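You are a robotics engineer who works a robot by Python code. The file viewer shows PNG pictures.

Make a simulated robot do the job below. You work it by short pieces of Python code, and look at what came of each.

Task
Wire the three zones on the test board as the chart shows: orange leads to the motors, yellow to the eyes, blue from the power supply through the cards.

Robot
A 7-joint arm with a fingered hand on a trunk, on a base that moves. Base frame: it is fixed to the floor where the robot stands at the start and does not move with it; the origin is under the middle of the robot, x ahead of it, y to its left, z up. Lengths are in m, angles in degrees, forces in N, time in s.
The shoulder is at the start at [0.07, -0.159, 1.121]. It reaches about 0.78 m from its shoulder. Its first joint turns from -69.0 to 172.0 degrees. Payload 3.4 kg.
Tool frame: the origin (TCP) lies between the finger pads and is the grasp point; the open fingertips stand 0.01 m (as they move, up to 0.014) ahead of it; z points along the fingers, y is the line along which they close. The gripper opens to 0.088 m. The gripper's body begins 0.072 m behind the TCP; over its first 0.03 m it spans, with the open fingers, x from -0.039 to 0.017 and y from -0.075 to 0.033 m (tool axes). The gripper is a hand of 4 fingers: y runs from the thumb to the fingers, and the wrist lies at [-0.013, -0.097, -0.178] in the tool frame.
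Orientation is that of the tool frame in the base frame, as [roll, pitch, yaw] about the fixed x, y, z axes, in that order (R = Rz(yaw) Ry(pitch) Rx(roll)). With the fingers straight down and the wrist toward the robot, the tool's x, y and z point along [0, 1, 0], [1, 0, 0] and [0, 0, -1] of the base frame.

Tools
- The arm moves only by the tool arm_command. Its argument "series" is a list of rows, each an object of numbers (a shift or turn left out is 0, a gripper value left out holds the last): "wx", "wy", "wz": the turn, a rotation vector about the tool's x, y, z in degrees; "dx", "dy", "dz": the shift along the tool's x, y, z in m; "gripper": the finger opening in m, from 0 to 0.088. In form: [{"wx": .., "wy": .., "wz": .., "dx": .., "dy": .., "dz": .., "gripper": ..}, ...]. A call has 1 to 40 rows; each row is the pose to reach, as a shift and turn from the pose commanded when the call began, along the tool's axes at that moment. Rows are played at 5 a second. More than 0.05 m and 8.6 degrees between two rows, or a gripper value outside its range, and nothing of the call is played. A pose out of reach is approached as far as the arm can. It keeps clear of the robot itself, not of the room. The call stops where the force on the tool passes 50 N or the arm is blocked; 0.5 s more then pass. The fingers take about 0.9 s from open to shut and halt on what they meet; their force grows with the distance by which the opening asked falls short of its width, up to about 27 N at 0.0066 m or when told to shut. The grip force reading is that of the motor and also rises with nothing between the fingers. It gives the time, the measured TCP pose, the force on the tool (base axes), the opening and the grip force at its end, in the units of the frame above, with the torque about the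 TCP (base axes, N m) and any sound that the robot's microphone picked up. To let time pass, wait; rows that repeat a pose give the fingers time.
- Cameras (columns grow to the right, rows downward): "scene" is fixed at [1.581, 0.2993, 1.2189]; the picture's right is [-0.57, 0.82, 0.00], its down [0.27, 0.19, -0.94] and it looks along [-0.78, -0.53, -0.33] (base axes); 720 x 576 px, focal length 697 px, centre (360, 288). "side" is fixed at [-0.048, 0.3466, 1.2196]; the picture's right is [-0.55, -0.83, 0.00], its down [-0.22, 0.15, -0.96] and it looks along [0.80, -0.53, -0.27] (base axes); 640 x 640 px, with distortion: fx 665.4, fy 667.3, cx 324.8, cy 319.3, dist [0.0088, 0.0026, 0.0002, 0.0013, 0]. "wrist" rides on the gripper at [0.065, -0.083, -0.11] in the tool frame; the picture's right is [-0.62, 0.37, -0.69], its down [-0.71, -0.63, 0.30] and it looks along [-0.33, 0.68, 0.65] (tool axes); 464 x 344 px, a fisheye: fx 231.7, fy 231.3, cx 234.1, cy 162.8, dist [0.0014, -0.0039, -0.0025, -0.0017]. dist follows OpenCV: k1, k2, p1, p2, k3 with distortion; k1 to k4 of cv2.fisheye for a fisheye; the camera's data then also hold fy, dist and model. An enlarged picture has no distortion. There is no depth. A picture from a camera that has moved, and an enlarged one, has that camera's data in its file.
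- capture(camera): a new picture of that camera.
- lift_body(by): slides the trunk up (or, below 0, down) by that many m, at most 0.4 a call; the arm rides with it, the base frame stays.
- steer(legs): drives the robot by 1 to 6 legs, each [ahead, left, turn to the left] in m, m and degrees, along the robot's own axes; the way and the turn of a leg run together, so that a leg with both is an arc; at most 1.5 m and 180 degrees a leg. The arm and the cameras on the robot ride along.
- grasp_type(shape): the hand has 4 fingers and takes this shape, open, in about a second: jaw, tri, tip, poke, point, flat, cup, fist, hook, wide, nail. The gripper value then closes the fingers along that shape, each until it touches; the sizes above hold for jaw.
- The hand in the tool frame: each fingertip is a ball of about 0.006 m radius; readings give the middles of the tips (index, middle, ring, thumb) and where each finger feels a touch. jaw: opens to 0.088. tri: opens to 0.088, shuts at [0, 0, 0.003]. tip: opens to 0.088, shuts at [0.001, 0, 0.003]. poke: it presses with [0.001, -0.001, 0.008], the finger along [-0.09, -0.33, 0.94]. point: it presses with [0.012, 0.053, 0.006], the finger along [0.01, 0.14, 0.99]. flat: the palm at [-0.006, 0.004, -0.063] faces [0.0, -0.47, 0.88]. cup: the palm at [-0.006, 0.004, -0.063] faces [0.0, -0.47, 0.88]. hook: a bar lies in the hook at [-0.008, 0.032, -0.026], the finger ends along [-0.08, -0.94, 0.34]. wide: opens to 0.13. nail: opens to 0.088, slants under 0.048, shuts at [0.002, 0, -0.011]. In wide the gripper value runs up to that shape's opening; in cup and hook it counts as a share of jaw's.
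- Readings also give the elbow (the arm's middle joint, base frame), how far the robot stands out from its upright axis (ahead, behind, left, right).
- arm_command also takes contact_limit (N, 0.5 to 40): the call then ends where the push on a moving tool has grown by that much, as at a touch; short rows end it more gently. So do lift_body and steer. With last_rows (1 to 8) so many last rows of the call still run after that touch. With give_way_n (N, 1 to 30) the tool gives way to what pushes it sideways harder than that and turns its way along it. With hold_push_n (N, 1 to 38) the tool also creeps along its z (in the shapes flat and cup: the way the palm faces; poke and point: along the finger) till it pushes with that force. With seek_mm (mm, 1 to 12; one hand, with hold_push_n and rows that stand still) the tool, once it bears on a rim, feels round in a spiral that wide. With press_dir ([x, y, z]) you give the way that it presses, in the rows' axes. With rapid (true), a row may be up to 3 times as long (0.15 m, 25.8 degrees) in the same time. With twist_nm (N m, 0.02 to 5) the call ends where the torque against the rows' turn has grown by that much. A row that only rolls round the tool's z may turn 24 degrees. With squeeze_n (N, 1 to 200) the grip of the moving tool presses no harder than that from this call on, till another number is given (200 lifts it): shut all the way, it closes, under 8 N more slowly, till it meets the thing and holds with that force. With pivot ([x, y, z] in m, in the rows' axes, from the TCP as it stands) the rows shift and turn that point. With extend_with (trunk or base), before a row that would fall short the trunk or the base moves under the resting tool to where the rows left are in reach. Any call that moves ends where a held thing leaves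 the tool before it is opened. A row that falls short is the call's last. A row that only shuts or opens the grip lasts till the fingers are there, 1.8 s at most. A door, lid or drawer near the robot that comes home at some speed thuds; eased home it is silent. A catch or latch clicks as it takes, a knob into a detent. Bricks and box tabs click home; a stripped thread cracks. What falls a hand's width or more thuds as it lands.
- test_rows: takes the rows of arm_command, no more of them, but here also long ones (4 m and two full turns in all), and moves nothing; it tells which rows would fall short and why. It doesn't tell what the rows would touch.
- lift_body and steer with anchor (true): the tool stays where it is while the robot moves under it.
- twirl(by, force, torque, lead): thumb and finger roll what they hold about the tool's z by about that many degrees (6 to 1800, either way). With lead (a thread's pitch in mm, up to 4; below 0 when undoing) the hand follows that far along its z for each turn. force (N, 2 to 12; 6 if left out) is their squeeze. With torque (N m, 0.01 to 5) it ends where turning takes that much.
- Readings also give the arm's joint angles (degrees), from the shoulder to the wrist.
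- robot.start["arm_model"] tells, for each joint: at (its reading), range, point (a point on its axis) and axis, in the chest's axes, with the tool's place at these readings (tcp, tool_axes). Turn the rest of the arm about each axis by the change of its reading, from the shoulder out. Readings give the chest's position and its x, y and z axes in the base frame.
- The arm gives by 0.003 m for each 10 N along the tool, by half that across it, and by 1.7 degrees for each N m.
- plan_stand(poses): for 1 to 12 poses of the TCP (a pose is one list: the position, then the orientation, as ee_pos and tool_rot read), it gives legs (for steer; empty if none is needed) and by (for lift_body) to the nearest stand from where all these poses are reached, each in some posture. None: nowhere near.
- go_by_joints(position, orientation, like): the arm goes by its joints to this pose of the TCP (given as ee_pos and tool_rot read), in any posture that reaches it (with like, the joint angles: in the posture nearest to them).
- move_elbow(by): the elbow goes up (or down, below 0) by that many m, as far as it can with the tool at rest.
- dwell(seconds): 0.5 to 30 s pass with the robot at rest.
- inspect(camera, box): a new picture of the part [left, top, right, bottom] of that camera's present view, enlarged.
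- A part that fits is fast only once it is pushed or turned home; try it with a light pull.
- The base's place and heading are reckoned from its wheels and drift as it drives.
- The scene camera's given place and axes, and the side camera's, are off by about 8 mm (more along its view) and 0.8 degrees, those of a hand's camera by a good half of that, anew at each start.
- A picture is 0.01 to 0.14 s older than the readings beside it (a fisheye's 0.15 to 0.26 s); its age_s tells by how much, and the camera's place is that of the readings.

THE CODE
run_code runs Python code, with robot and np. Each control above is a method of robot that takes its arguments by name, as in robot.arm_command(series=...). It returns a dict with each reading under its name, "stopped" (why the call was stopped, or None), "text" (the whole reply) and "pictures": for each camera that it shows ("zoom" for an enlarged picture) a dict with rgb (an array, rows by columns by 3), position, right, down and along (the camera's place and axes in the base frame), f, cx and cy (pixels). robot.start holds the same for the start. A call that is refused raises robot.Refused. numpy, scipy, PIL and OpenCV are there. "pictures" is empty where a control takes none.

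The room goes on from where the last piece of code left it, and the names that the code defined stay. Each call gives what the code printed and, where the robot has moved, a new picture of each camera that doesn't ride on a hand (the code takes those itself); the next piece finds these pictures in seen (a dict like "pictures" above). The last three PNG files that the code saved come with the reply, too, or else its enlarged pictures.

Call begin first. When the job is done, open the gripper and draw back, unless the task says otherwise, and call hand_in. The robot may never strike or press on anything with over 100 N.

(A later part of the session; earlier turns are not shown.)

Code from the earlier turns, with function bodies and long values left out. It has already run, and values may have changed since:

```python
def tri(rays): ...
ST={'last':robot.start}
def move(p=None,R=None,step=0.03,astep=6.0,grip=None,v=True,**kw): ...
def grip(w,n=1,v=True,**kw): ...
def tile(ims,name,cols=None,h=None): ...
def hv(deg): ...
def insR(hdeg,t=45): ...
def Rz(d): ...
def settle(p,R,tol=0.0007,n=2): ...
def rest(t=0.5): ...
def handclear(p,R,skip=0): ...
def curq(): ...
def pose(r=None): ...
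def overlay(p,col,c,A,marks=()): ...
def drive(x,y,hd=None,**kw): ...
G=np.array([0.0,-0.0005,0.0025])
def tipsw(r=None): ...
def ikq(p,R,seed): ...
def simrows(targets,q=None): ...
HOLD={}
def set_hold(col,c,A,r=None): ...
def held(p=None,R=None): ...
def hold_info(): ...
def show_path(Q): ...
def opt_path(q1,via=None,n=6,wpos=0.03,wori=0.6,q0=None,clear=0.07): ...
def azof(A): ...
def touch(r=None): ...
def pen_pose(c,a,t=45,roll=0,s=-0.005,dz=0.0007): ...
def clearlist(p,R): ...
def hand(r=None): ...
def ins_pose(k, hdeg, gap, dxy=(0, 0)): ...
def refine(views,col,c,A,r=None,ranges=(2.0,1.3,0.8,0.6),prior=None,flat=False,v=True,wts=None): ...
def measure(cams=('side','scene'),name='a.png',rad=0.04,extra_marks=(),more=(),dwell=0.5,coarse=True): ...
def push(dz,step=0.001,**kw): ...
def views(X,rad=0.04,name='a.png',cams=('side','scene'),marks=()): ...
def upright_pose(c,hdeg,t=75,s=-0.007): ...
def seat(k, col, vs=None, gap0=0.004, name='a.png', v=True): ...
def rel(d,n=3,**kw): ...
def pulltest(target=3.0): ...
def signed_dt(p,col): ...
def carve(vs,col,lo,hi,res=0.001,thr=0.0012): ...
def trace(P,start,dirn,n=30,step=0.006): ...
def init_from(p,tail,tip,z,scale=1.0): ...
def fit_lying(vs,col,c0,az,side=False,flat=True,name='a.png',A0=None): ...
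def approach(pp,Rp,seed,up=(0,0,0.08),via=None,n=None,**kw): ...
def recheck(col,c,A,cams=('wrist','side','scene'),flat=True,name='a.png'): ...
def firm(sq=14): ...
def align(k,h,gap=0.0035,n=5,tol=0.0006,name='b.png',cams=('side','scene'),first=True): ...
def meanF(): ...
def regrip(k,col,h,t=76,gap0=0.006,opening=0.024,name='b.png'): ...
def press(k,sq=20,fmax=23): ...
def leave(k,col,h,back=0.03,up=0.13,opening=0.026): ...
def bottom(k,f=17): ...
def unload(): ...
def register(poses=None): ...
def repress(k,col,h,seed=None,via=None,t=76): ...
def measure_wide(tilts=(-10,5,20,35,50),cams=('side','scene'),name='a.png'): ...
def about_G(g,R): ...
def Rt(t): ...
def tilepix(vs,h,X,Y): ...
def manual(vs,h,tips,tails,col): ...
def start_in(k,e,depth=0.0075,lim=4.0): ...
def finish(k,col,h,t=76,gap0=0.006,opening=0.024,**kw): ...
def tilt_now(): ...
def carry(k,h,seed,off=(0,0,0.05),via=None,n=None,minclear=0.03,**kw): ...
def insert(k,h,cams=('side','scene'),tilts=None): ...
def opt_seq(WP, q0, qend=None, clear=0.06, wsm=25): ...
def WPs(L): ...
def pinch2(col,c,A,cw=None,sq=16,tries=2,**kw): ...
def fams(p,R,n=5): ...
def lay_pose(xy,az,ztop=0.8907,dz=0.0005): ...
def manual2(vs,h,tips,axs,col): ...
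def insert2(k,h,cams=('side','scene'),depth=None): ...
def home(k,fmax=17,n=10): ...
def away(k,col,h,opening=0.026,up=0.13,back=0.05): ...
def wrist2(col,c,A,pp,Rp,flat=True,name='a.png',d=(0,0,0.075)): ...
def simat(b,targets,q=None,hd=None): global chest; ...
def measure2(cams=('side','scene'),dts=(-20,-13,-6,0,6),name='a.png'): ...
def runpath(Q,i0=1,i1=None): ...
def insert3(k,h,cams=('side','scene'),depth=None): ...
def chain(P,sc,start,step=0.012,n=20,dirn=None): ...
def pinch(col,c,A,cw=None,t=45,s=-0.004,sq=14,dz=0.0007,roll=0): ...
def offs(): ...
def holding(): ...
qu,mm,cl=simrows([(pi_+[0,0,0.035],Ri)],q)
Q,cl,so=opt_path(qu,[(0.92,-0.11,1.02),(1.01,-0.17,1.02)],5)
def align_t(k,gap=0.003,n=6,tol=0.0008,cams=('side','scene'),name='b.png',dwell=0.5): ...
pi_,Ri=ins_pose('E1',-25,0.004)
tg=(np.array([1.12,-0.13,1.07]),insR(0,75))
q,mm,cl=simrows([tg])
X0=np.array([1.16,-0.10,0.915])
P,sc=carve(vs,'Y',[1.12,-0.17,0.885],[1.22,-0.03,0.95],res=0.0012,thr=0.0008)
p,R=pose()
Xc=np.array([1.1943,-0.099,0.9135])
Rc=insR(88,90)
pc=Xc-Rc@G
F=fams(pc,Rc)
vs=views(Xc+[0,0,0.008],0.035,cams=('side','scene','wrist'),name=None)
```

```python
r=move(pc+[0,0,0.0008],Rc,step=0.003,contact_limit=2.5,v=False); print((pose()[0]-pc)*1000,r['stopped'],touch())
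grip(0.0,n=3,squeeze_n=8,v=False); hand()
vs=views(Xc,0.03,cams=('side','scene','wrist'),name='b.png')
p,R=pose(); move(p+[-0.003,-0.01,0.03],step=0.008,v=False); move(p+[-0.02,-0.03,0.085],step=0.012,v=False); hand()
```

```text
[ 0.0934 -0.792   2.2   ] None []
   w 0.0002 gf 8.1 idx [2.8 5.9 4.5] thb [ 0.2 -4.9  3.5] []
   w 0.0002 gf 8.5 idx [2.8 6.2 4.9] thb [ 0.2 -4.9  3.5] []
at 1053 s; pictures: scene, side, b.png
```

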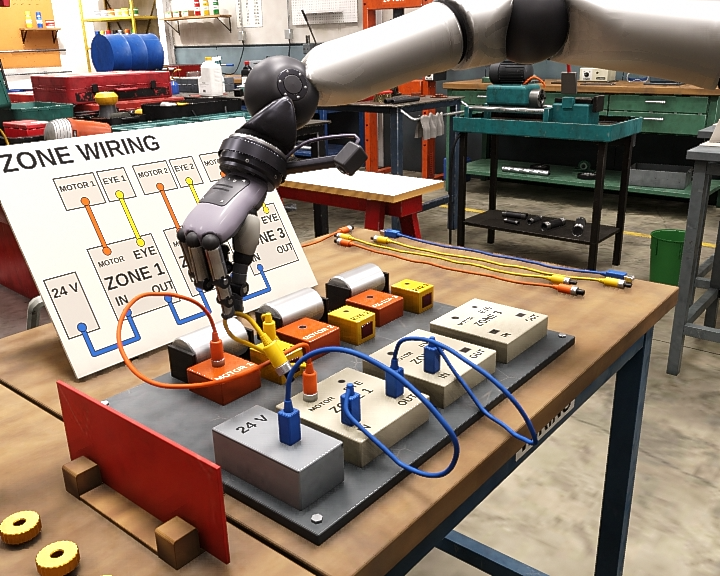

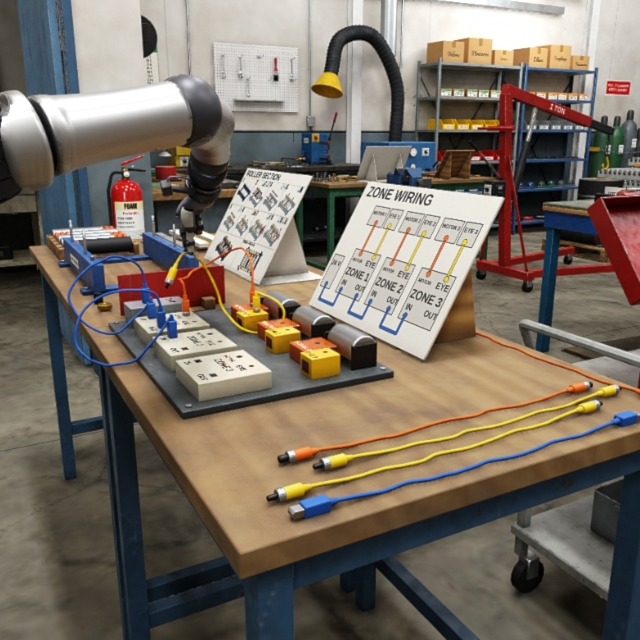

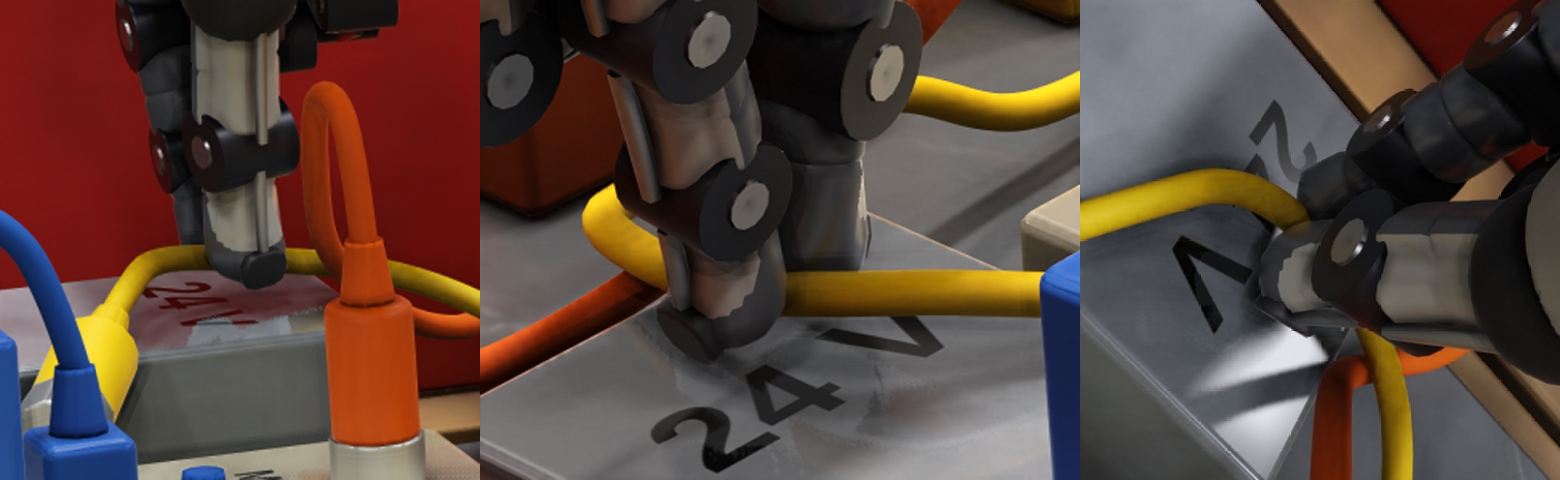

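```python
p,R=pose()
tg=[(p+[-0.02,-0.03,0.035],R),(np.array([1.02,-0.15,1.04]),Rz(12)@R),(np.array([0.92,-0.115,1.01]),Rz(28)@R),(np.array([0.895,-0.095,0.975]),Rz(32)@R)]
qq=curq()
for t_ in tg+[(np.array([0.90,-0.095,0.905]),Rz(32)@R)]:
    qq,mm,cl=simrows([t_],qq); print(qq.round(0),int(mm),round(cl,3))
q,mm,cl=simrows(tg)
if mm>8:
    for t_ in tg: move(*t_,step=0.015,v=False)
    rest(0.8); vs=views([0.865,-0.06,0.94],0.06,name='a.png'); hand()
```

```text
[108.  43.  58.  58. -47. -50. -38.] 55 0.103
[117.  68.  57.  79. -50. -59. -53.] 52 0.113
[120.  86.  57.  90. -54. -72. -70.] 43 0.121
[118.  91.  55.  94. -55. -71. -76.] 43 0.091
[111.  86.  48.  90. -49. -59. -86.] 48 0.023
   w 0.0002 gf 8.5 idx [2.8 6.2 4.9] thb [ 0.2 -4.9  3.5] []
at 1062 s; pictures: scene, side, a.png
```

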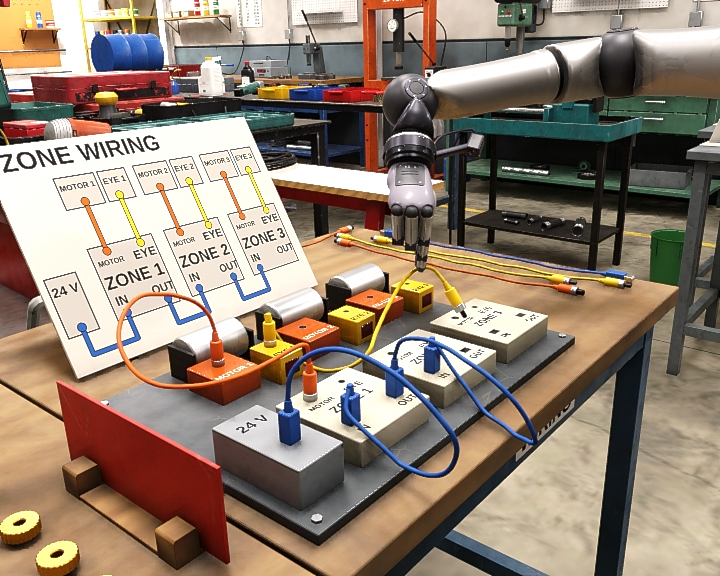

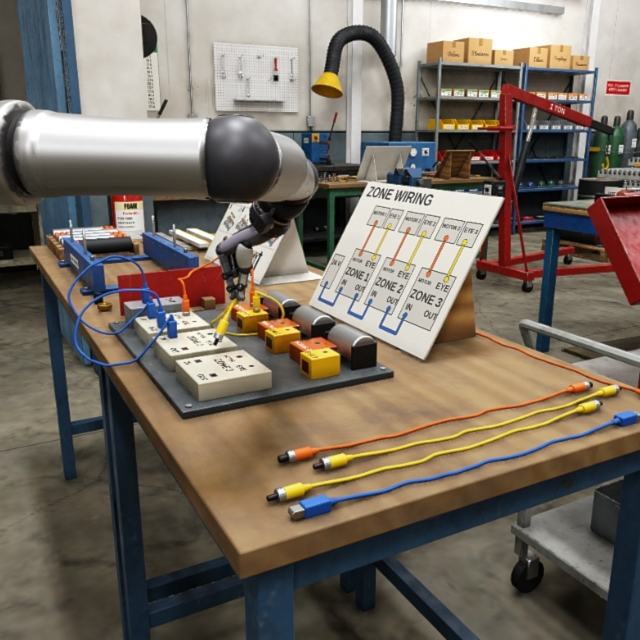

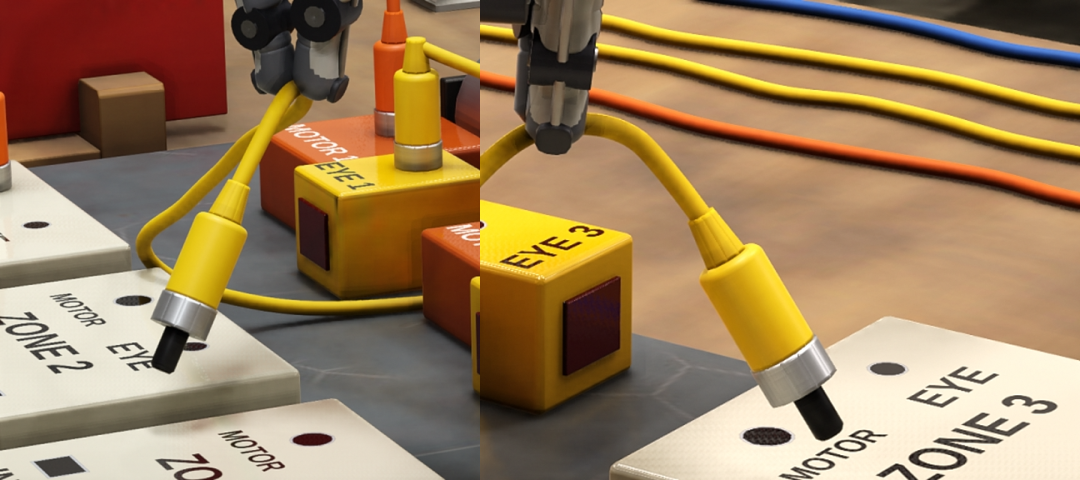

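```python
T,e=tri([tilepix(vs,480,163,370),tilepix(vs,480,830,436)]); p,R=pose(); Gp=p+R@G; v=T-Gp; print(T,e,v,np.degrees(np.arctan2(v[1],v[0])))
Tt=np.array([0.826,-0.028,0.8925]); az=140; Rl=Rz(az-np.degrees(np.arctan2(v[1],v[0])))@R if abs(az-np.degrees(np.arctan2(v[1],v[0])))<25 else R
vh=np.hypot(v[0],v[1]); L=np.linalg.norm(v)
tg=[(Tt-hv(az)*vh+[0,0,-v[2]+0.008]-Rl@G,Rl),(Tt-hv(az)*vh+[0,0,-v[2]-0.002]-Rl@G,Rl)]
for z in (0.045,0.025,0.012): tg.append((Tt-hv(az)*np.sqrt((L+0.004)**2-z*z)+[0,0,z]-Rl@G,Rl))
print(simrows(tg),clearlist(*tg[-1]))
for t_ in tg: move(*t_,step=0.008,v=False)
vs=views([0.85,-0.05,0.90],0.06,name='b.png')
grip(0.012,n=2,v=False); move(pose()[0]+[0,0,0.07],step=0.012,v=False); rest(0.8)
vs=views([0.845,-0.045,0.898],0.045,name='a.png')
```

```text
[ 0.8761 -0.0425  0.9059] [0.00030724568204154156, 0.00030724568204138245] [-0.0192  0.0531 -0.0669] 109.85753523292873
(array([113.4251,  87.7745,  45.2496,  92.652 , -50.0955, -58.6613, -84.4695]), np.float64(40.845293108440416), np.float64(0.022822361653345558)) [  7.   8.  25.  46.  79.  23.  40.  58.  41.  45.  40.  47.  74.  76.  98. 139. 114. 124.]
at 1072 s; pictures: scene, side, b.png, a.png
```

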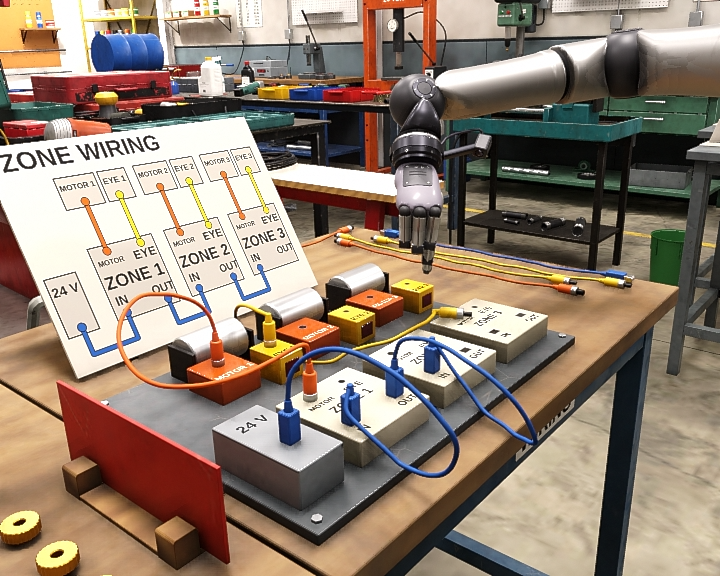

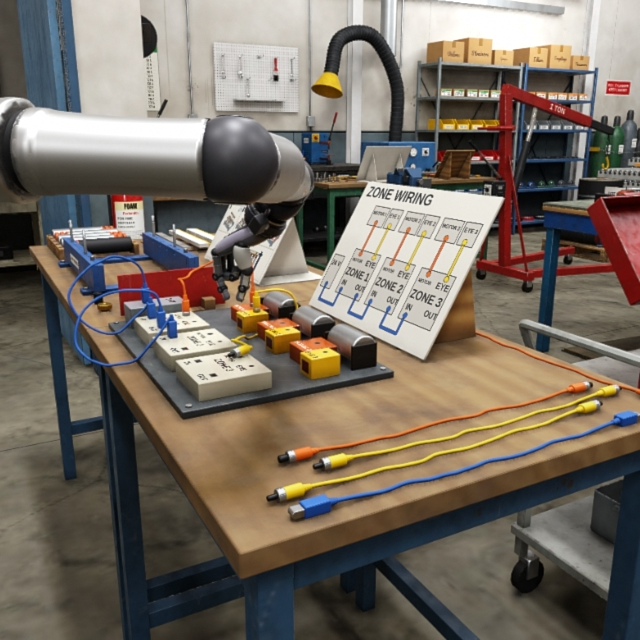

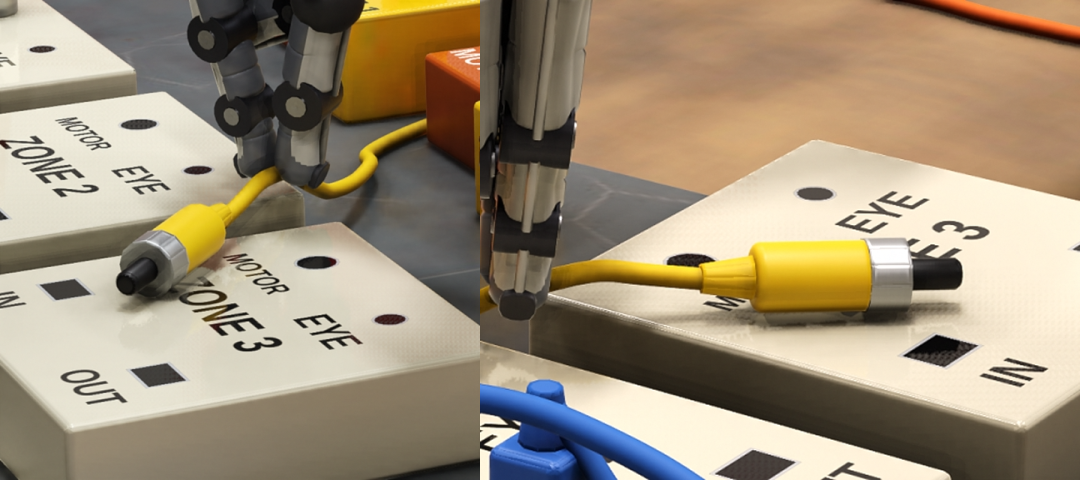

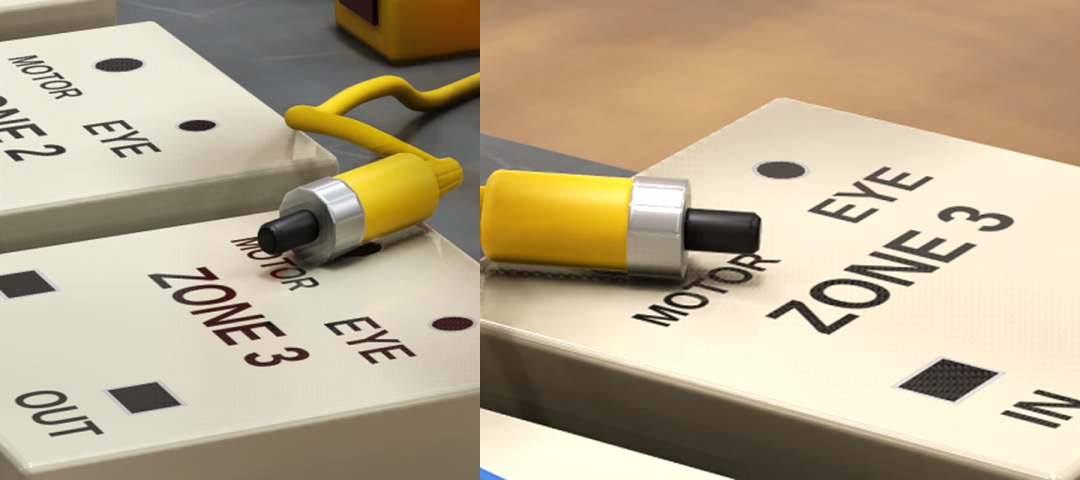

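```python
rest(2.0)
vs=views([0.865,-0.07,0.898],0.05,name='a.png')
```

```text
at 1074 s; pictures: scene, side, a.png
```

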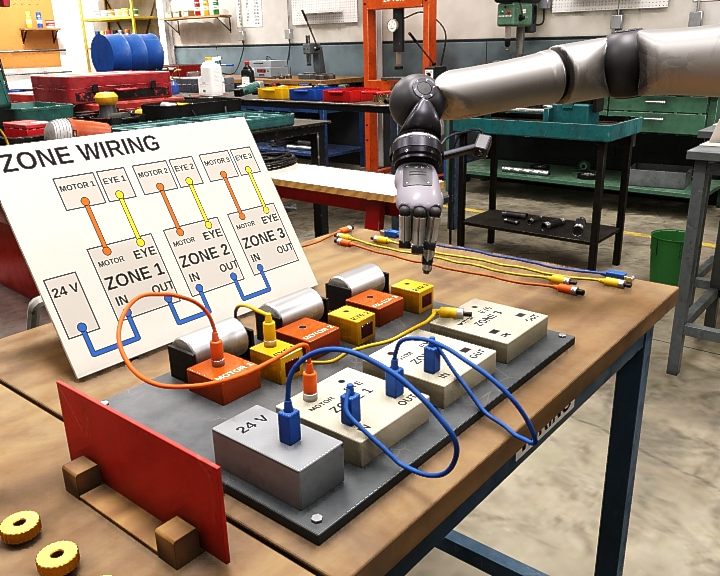

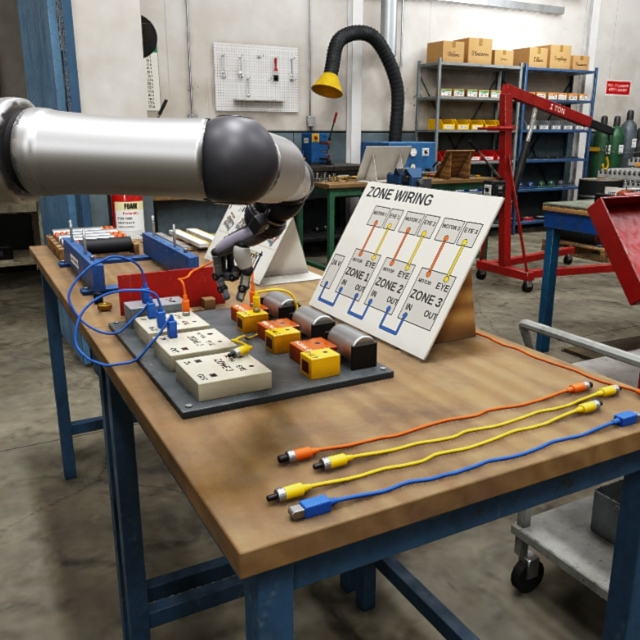

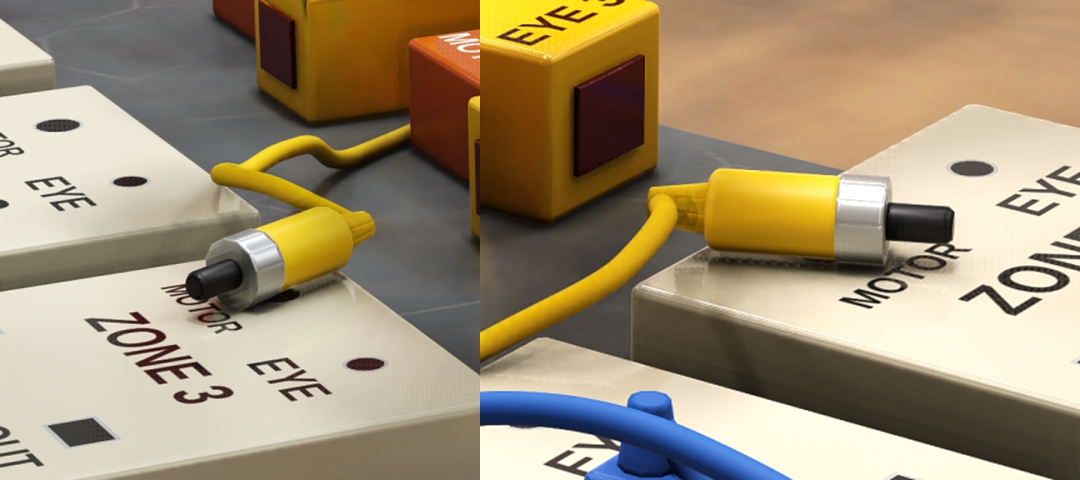

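```python
c0,A0=manual(vs,480,[(194,287),(950,224)],[(372,222),(652,203)],'Y')
c,A=fit_lying(vs,'Y',c0,azof(A0),flat=False,A0=A0)
for t in (44,48): print(t,clearlist(*pen_pose(c,A[:,0],t,s=-0.004,dz=0)))
pp,Rp=pen_pose(c,A[:,0],48,s=-0.004,dz=0); print('pick'); F1=fams(pp,Rp)
HOLD.update(col='Y',c=Rp.T@(c-pp),A=Rp.T@A)
for h in (0,15): print('ins',h,handclear(*ins_pose('1E',h,-0.0105),2)); F2=fams(*ins_pose('1E',h,0))
HOLD.clear(); print(curq())
```

```text
manual c [ 0.8517 -0.0738  0.8978] a [-0.3243  0.946  -0.0014] az 108.9 len 0.0505 miss [0.0001 0.0007]
refine c [ 0.8525 -0.0734  0.8977] a [-0.3448  0.9387 -0.0007] az 110.2 baz -159.8 ['147/171', '183/205']
44 [ 1.  1. 15. 36. 53. 11. 22. 35. 35. 47. 31. 44. 71. 55. 60. 72. 23. 53.]
48 [ 1.  1. 14. 36. 48. 10. 20. 33. 34. 47. 30. 43. 70. 50. 53. 61. 14. 46.]
pick
    26 [103, 19, -10, 63, -26, -89, 92]
    16 [102, 35, 16, 63, 128, 99, -76]
ins 0 (np.float64(0.01595638940232706), 6)
    28 [124, 10, -11, 116, -10, 47, 62]
    28 [126, 31, 1, 116, -4, 44, 34]
    28 [122, 52, 16, 116, 4, 44, 4]
    28 [104, 68, 42, 116, 9, 46, -20]
    28 [74, 74, 78, 116, 12, 48, -35]
ins 15 (np.float64(0.02302597762117887), 5)
    33 [123, 15, -15, 111, -35, 46, 68]
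    33 [127, 42, 1, 111, -27, 32, 34]
    33 [109, 71, 37, 111, 6, 26, -27]
    33 [86, 76, 64, 111, 16, 28, -45]
    4 [62, 77, 91, 111, -159, -29, 124]
[118.9  92.5  53.6  96.7 -56.2 -69.7 -74.7]
at 1074 s; pictures: a.png
```

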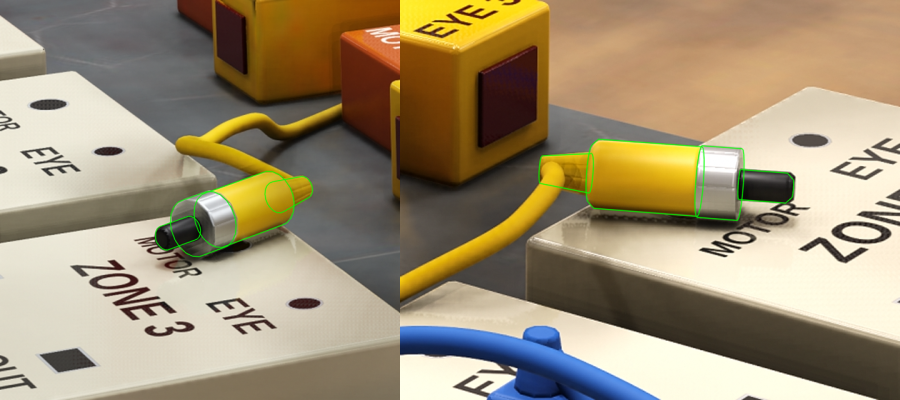

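```python
grip(0.023,n=1,v=False)
approach(pp,Rp,F1[0],up=(0,0,0.07),via=[(0.87,-0.09,1.03)],n=6)
move(pp+[0,0,0.022],Rp,step=0.012,v=False)
c,A,cw=recheck('Y',c,A,flat=True)
```

```text
target [101.  13. -20.  63. -16. -87.  87.] margin 25
path cost 26.4 clear 0.060 self 0.174
t=1082.9 pos [0.8589, -0.0756, 0.9686] rot [-179.8, 48.0, -69.6] F [-0.7, 0.1, -0.5] T [0.01, 0.01, 0.0] w 0.0214 gf 0.1 stop None
  q [113.4, 10.1, -23.5, 71.7, -17.2, -89.1, 83.8]
refine c [ 0.8524 -0.0734  0.8977] a [-0.3582  0.9336 -0.0007] az 111.0 baz -159.0 ['62/93', '148/176', '172/206']
moved mm [-0.1 -0.   0. ] wrist offset [-3.2  1.3  0. ]
at 1085 s; pictures: scene, side, a.png
```

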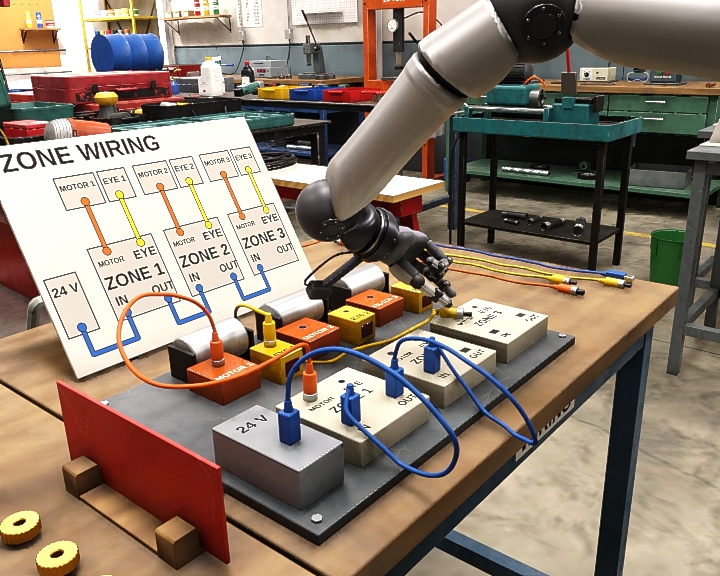

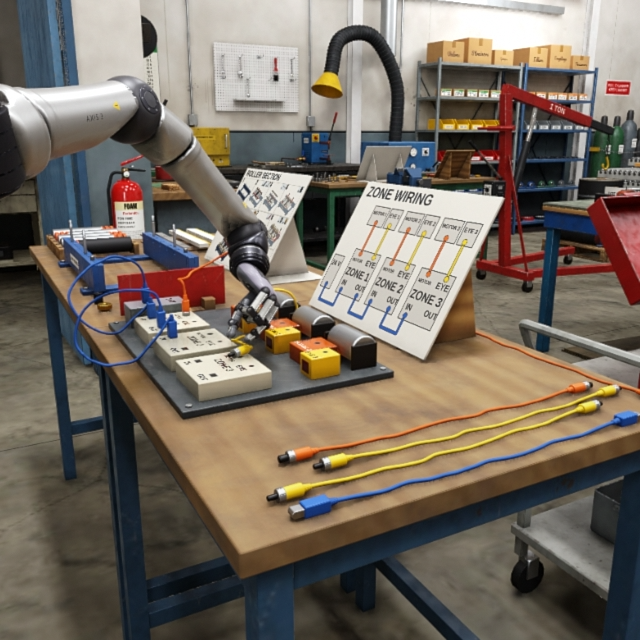

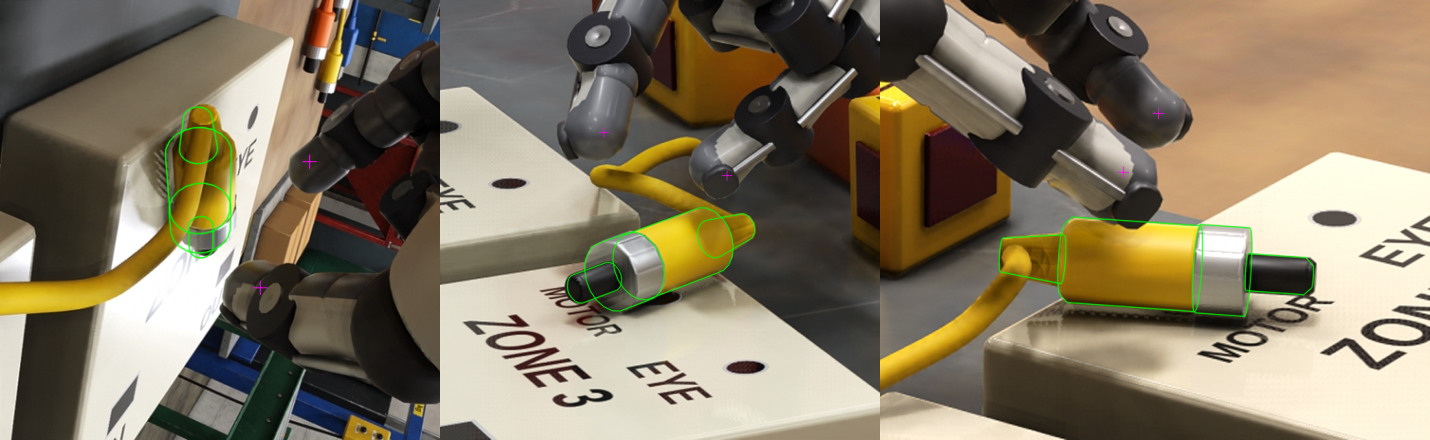

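```python
pp,Rp=pinch2('Y',c,A,c+(cw-c)*0.4,t=48,s=-0.004,sq=18,dz=-0.0003)
move(pose()[0]+[0.002,-0.003,0.04],step=0.01,v=False)
assert holding()
measure(cams=('side','scene'),coarse=False,name='c.png'); print('offset',offs())
pi_,Ri=ins_pose('1E',10,0); q=ikq(pi_,Ri,[125,25,-8,112,-25,42,52]); qu,mm,cl=simrows([(pi_+[0,-0.005,0.03],Ri)],q)
Q,cl,so=opt_path(qu,[(0.92,-0.11,1.0),(1.02,-0.12,1.0)],5); show_path(Q)
if cl>0.02: runpath(Q); measure2(dts=(-14,-7,0))
print('offset',offs())
```

```text
at pinch: err mm [-0.4  0.7  0.2] F [0.2, 0.9, 1.4] None ['touch: [[0.0025, 0.0201, 0.0113], -, -, -]']
   w 0.0037 gf 14.6 idx [1.9 8.6 3.9] thb [  0.3 -12.6   2.9] ['touch: [[0.0033, 0.008, 0.0073], -, -, [-0.0006, -0.0079, 0.0033]]']
in hand c [ 0.1 -0.8  3.8] tilt 48.0 skew 0.4 b [ 0.002  1.    -0.009]
Traceback (most recent call last):
  File "code175", line 3, in <module>
    assert holding()
           ~~~~~~~^^
AssertionError
at 1091 s; pictures: scene, side
```

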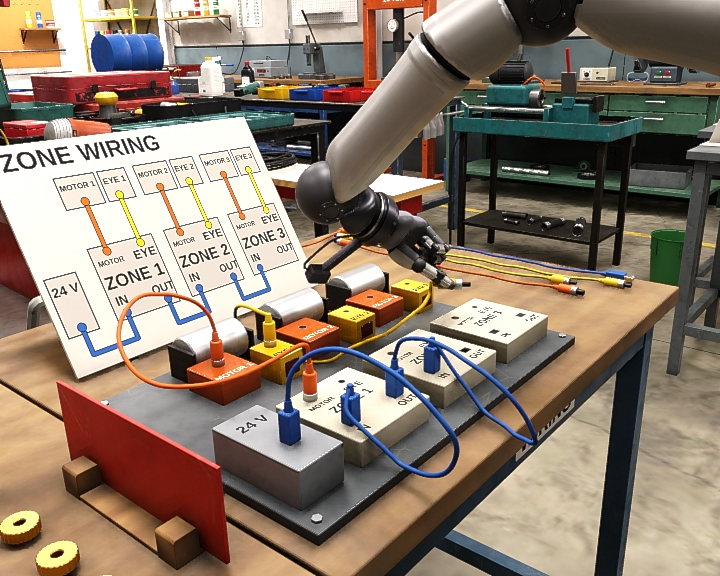

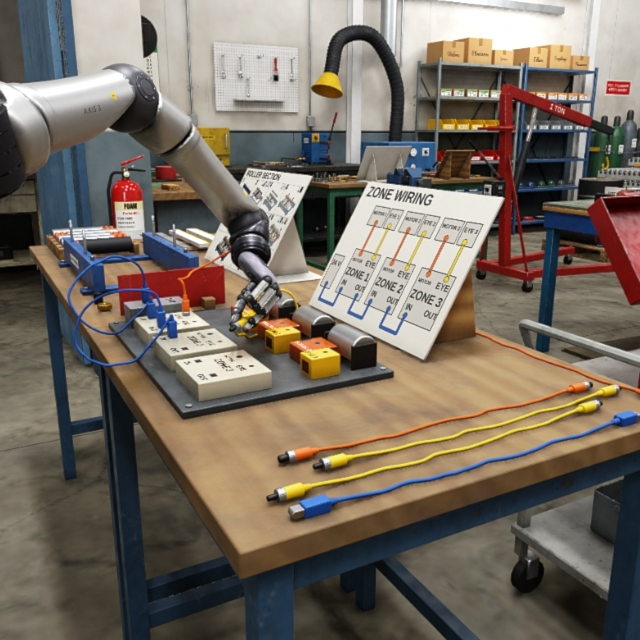

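```python
def holding(): return bool(touch())
hand(); measure(cams=('side','scene'),coarse=False,name='c.png',dwell=0); print('offset',offs())
```

```text
w 0.0018 gf 7.6 idx [3.8 6.8 3.9] thb [ -5.5 -11.9   3.1] ['touch: [[0.0033, 0.0039, 0.0041], -, -, [-0.0033, -0.0083, 0.003]]']
refine c [ 0.8554 -0.0757  0.9374] a [-0.5047  0.863  -0.0205] az 120.3 baz -149.7 ['85/93', '124/133']
in hand c [-1.6 -4.5  4.3] tilt 49.1 skew 9.6 b [ 0.109  0.986 -0.127]
   w 0.0018 gf 7.6 idx [3.8 6.8 3.9] thb [ -5.5 -11.9   3.1] ['touch: [[0.0033, 0.0039, 0.0041], -, -, [-0.0033, -0.0083, 0.003]]']
offset -0.1
at 1091 s; pictures: c.png
```

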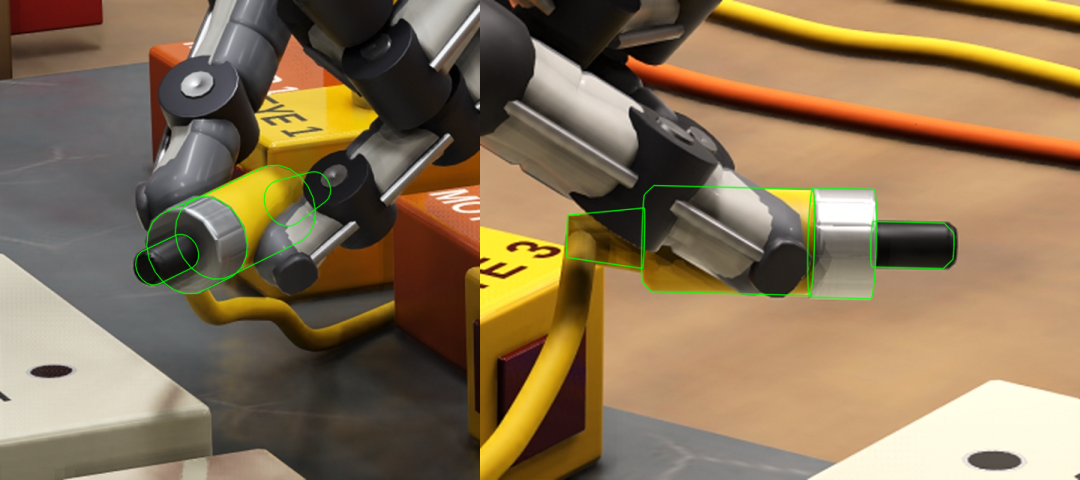

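```python
pl,Rl=lay_pose((0.845,-0.055),130)
p,R=pose(); Rl=Rz(8)@R; pl=np.array([0.845,-0.055,0.8985])-Rl@HOLD['c']
print(simrows([(pl+[0,0,0.02],Rl),(pl,Rl)]),clearlist(pl,Rl))
move(pl+[0,0,0.008],Rl,step=0.012,v=False)
r=move(pl-[0,0,0.001],Rl,step=0.002,contact_limit=2,v=False); hand()
c0,A0=held(); grip(0.023,n=2,v=False); HOLD.clear(); rest(0.7)
c,A,cw=recheck('Y',c0,A0,flat=False)
```

```text
(array([106.5815,   7.1569, -21.7727,  77.0178, -18.7897, -75.7699,  85.0762]), np.float64(29.543813675258175), np.float64(0.010078114332362173)) [ 1.  2. 10. 27. 54. 11. 19. 29. 32. 46. 30. 44. 66. 52. 58. 79. 30. 54.]
   w 0.0031 gf 10.9 idx [4.8 5.4 4.4] thb [ -9.4 -11.5   2.1] ['touch: [[0.0036, 0.0047, 0.0041], -, -, [-0.0061, -0.0074, 0.0025]]']
refine c [ 0.8502 -0.0565  0.8973] a [-0.57    0.8217 -0.0031] az 124.7 baz -145.3 ['40/60', '104/129', '106/131']
moved mm [ 4.6 -1.6 -3.5] wrist offset [-0.7  0.9  0.1]
at 1097 s; pictures: scene, side, a.png
```

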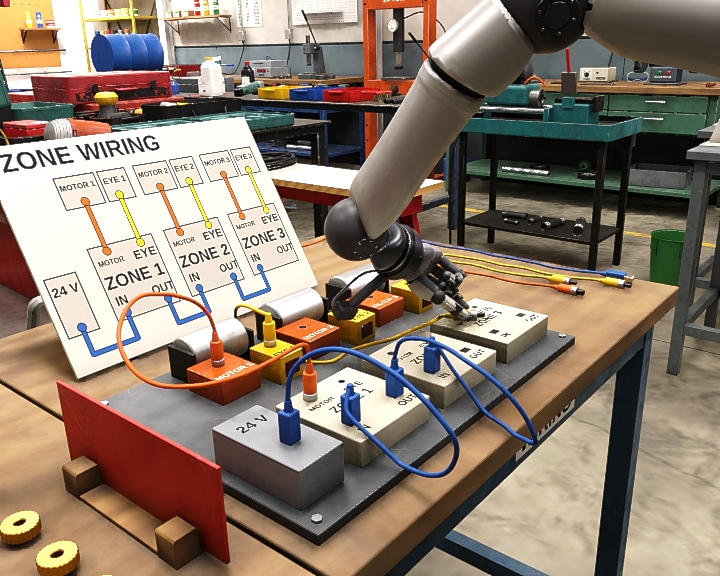

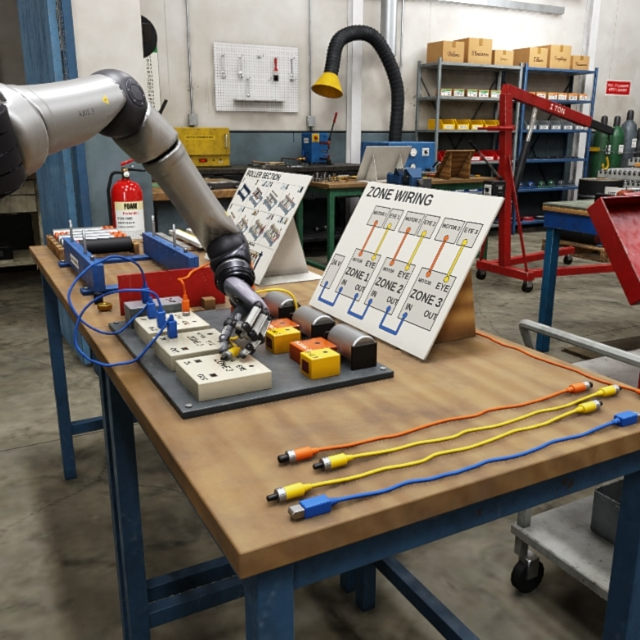

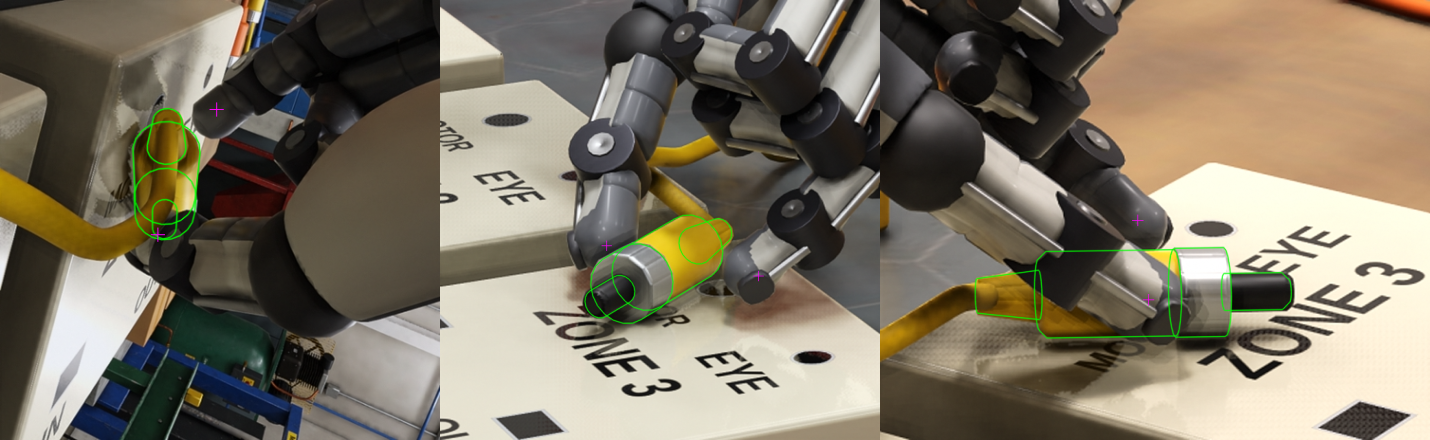

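```python
def pinch(col,c,A,cw=None,t=45,s=-0.004,sq=14,dz=0.0007,roll=0):
    cw=c if cw is None else cw
    pp,Rp=pen_pose(cw,A[:,0],t,roll=roll,s=s,dz=dz)
    move(pp+[0,0,0.005],Rp,step=0.006,v=False); settle(pp+[0,0,0.004],Rp,n=2)
    r=move(pp,Rp,step=0.002,contact_limit=3,v=False); e=pose()[0]-pp; print('at pinch: err mm',(e*1000).round(1),'F',r['contact_force'],r['stopped'] and 'stopped',touch())
    if (np.linalg.norm(e)>0.0011 and not r['stopped']) or (touch() and meanF()[2]>1.0):
        rel(-e*[0.7,0.7,0.8 if not touch() else 0]+[0,0,0.0005 if touch() else 0],n=1); print('   err mm',((pose()[0]-pp)*1000).round(1),touch())
    r=grip(0.0,n=3,squeeze_n=sq,v=False); hand()
    set_hold(col,cw,A); hold_info()
    return pp,Rp
def even():
    T=np.array(ST['last']['fingertips']); return abs(T[0,0]-T[3,0])<0.0035 and bool(touch())
move(pose()[0]+[0,0,0.004],v=False); grip(0.026,n=2,v=False); hand()
pp,Rp=pinch2('Y',c,A,c+(cw-c)*0.6,t=46,s=-0.004,sq=16,dz=0.0)
move(pose()[0]+[0.002,-0.003,0.02],step=0.01,v=False)
measure(cams=('side','scene'),coarse=False,name='c.png'); print('offset',offs(),even())
```

```text
w 0.0256 gf 0.1 idx [ 0.7 18.7  3.8] thb [ -0.5 -19.3   2.6] []
at pinch: err mm [ 1.3 -0.4 -0.1] F [0.1, 0.0, 1.0] stopped ['touch: [-, -, -, [0.0028, -0.0223, 0.0099]]']
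   w 0.0086 gf 5.3 idx [0.8 7.8 3.5] thb [ -0.4 -18.1   3. ] ['touch: [[0.0029, 0.0105, 0.0098], -, -, [-0.001, -0.0117, 0.0031]]']
in hand c [-3.2 -2.3  6.6] tilt 46.1 skew 0.3 b [0.01  1.    0.002]
at pinch: err mm [ 0.6 -0.7 -0. ] F [0.8, -1.1, 1.8] None ['touch: [[0.0022, 0.0197, 0.0097], -, -, [0.0033, -0.0198, 0.0098]]']
z 0.8994 F [0.36, -0.55, 1.13] gf 0.1 tips [[0.3, 16.2, 3.6], [0.5, -18.0, 1.9]] 
   err mm [0.6 0.2 0.3] []
   w 0.0067 gf 15.9 idx [1.  6.7 3.9] thb [ -1.2 -13.1   1.6] ['touch: [[0.0008, 0.0053, 0.0052], -, -, [0.0, -0.01, 0.0022]]']
in hand c [-2.3  0.2  6. ] tilt 45.8 skew -0.2 b [0.002 1.    0.006]
refine c [ 0.8531 -0.0603  0.9146] a [-0.5384  0.8427  0.0035] az 122.6 baz -147.4 ['33/40', '129/140']
in hand c [-0.2 -0.8  7.2] tilt 45.3 skew -2.4 b [-0.026  0.999  0.034]
   w 0.0066 gf 8.1 idx [1.  6.7 3.9] thb [ -0.3 -15.8   2.1] ['touch: [[0.0009, 0.0025, 0.0039], -, -, [0.0003, -0.0108, 0.0037]]']
offset 3.2 True
at 1111 s; pictures: scene, side, c.png
```

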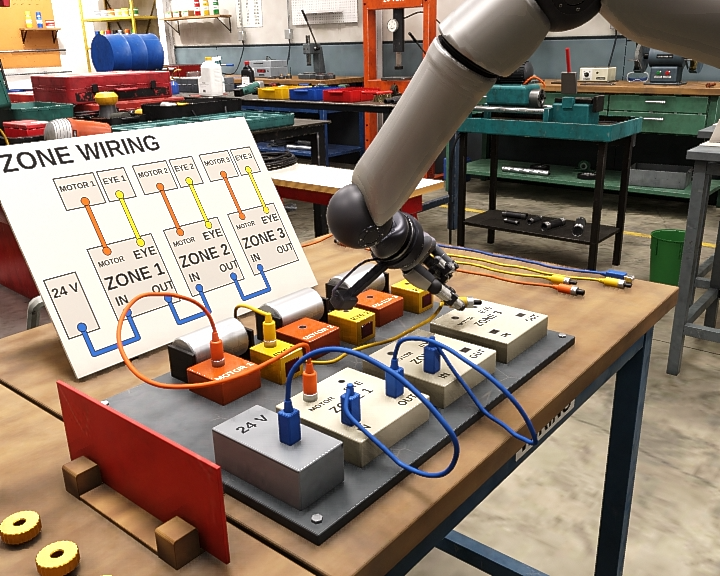

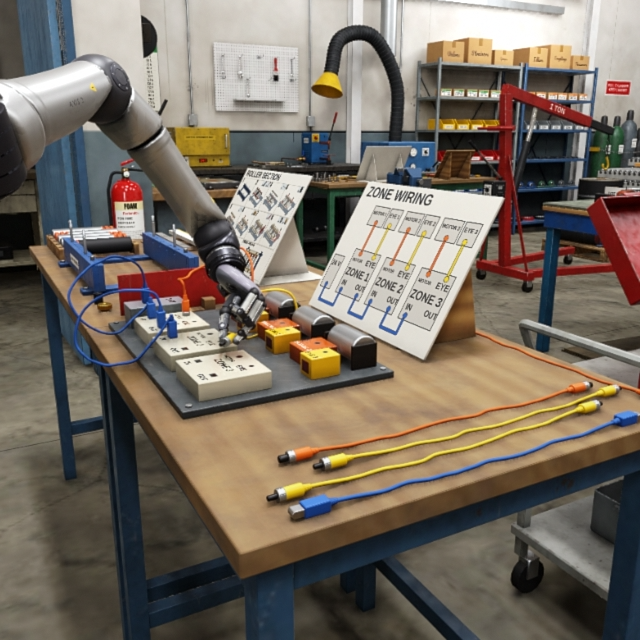

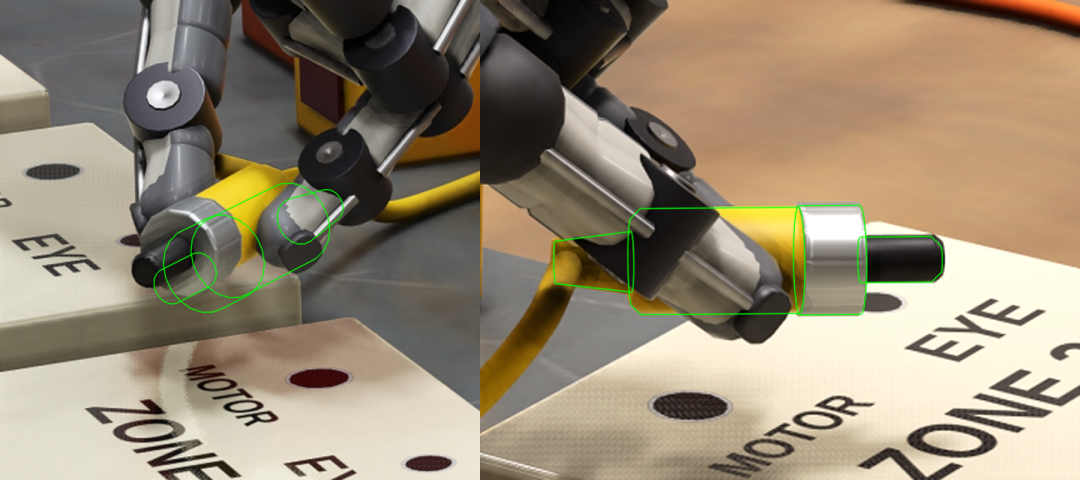

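```python
vs=ST['vs']; c0,A0=manual(vs,480,[(143,270),(940,258)],[(300,168),(556,260)],'Y')
c1,A1=refine(vs,'Y',c0,A0,ST['last'],ranges=(1.5,1.0,0.7)); set_hold('Y',c1,A1); hold_info(); print('offset',offs())
tile([overlay(p,'Y',c1,A1) for p in vs],'c.png',h=400)
if abs(offs())<2.0:
    move(pose()[0]+[0.002,-0.003,0.025],step=0.012,v=False)
    pi_,Ri=ins_pose('1E',10,0); q=ikq(pi_,Ri,[125,25,-8,112,-25,42,52]); qu,mm,cl=simrows([(pi_+[0,-0.005,0.03],Ri)],q)
    Q,cl,so=opt_path(qu,[(0.92,-0.11,1.0),(1.02,-0.12,1.0)],5); show_path(Q)
    if cl>0.02: runpath(Q); measure2(dts=(-14,-7,0))
    print('offset',offs())
```

```text
manual c [ 0.8586 -0.0579  0.9177] a [-0.5739  0.818  -0.0382] az 125.1 len 0.0509 miss [0.0002 0.0014]
refine c [ 0.8582 -0.0581  0.9168] a [-0.5739  0.8189 -0.0122] az 125.0 baz -145.0 ['109/131', '125/144']
in hand c [-1.  -6.2  4.9] tilt 46.2 skew 0.0 b [0.001 1.    0.001]
offset 0.9
path cost 3.9 clear 0.036 self 0.101
[114.   2. -24.  84. -21. -73.  83.] [ 0.858 -0.067  0.944] a [-0.57  0.82 -0.01] y [-0.82 -0.57  0.  ] elbow [0.96 0.09 1.29]
[129.   2. -22.  93. -22. -56.  77.] [ 0.893 -0.093  0.974] a [-0.66  0.7  -0.29] y [-0.68 -0.71 -0.18] elbow [0.93 0.1  1.36]
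[140.   5. -21. 101. -23. -37.  72.] [ 0.933 -0.113  0.997] a [-0.64  0.52 -0.57] y [-0.45 -0.85 -0.26] elbow [0.9  0.12 1.4 ]
[145.  11. -18. 108. -23. -14.  66.] [ 0.987 -0.119  0.997] a [-0.5   0.32 -0.81] y [-0.18 -0.95 -0.26] elbow [0.87 0.11 1.41]
[143.  19. -15. 112. -25.  11.  60.] [ 1.035 -0.117  0.984] a [-0.27  0.14 -0.95] y [ 0.05 -0.99 -0.16] elbow [0.84 0.08 1.39]
[132.  28.  -9. 114. -28.  38.  53.] [ 1.069 -0.099  0.95 ] a [-0.  0. -1.] y [ 0.17 -0.98 -0.  ] elbow [0.84 0.04 1.34]
t=1117.9 pos [1.0716, -0.094, 0.9513] rot [179.9, -43.8, 10.1] F [0.4, -0.1, -0.1] T [0.01, 0.01, -0.01] w 0.0054 gf 7.4 stop None
  q [131.6, 25.9, -9.3, 114.2, -27.7, 38.9, 54.7]
[171, 183, 165, 191, 164, 182]
refine c [ 1.0722 -0.0945  0.9461] a [-0.0022  0.04   -0.9992] az 93.1 baz -80.6 ['108/122', '105/123']
in hand c [ 0.4 -3.4  7.5] tilt 46.5 skew -2.4 b [-0.034  0.999  0.024]
   w 0.0053 gf 7.5 idx [1.  6.7 3.9] thb [  0.4 -14.7   2.6] ['touch: [[0.0004, 0.004, 0.0028], -, -, [0.0009, -0.0102, 0.0032]]']
offset 3.8
at 1118 s; pictures: scene, side, c.png, a.png
```

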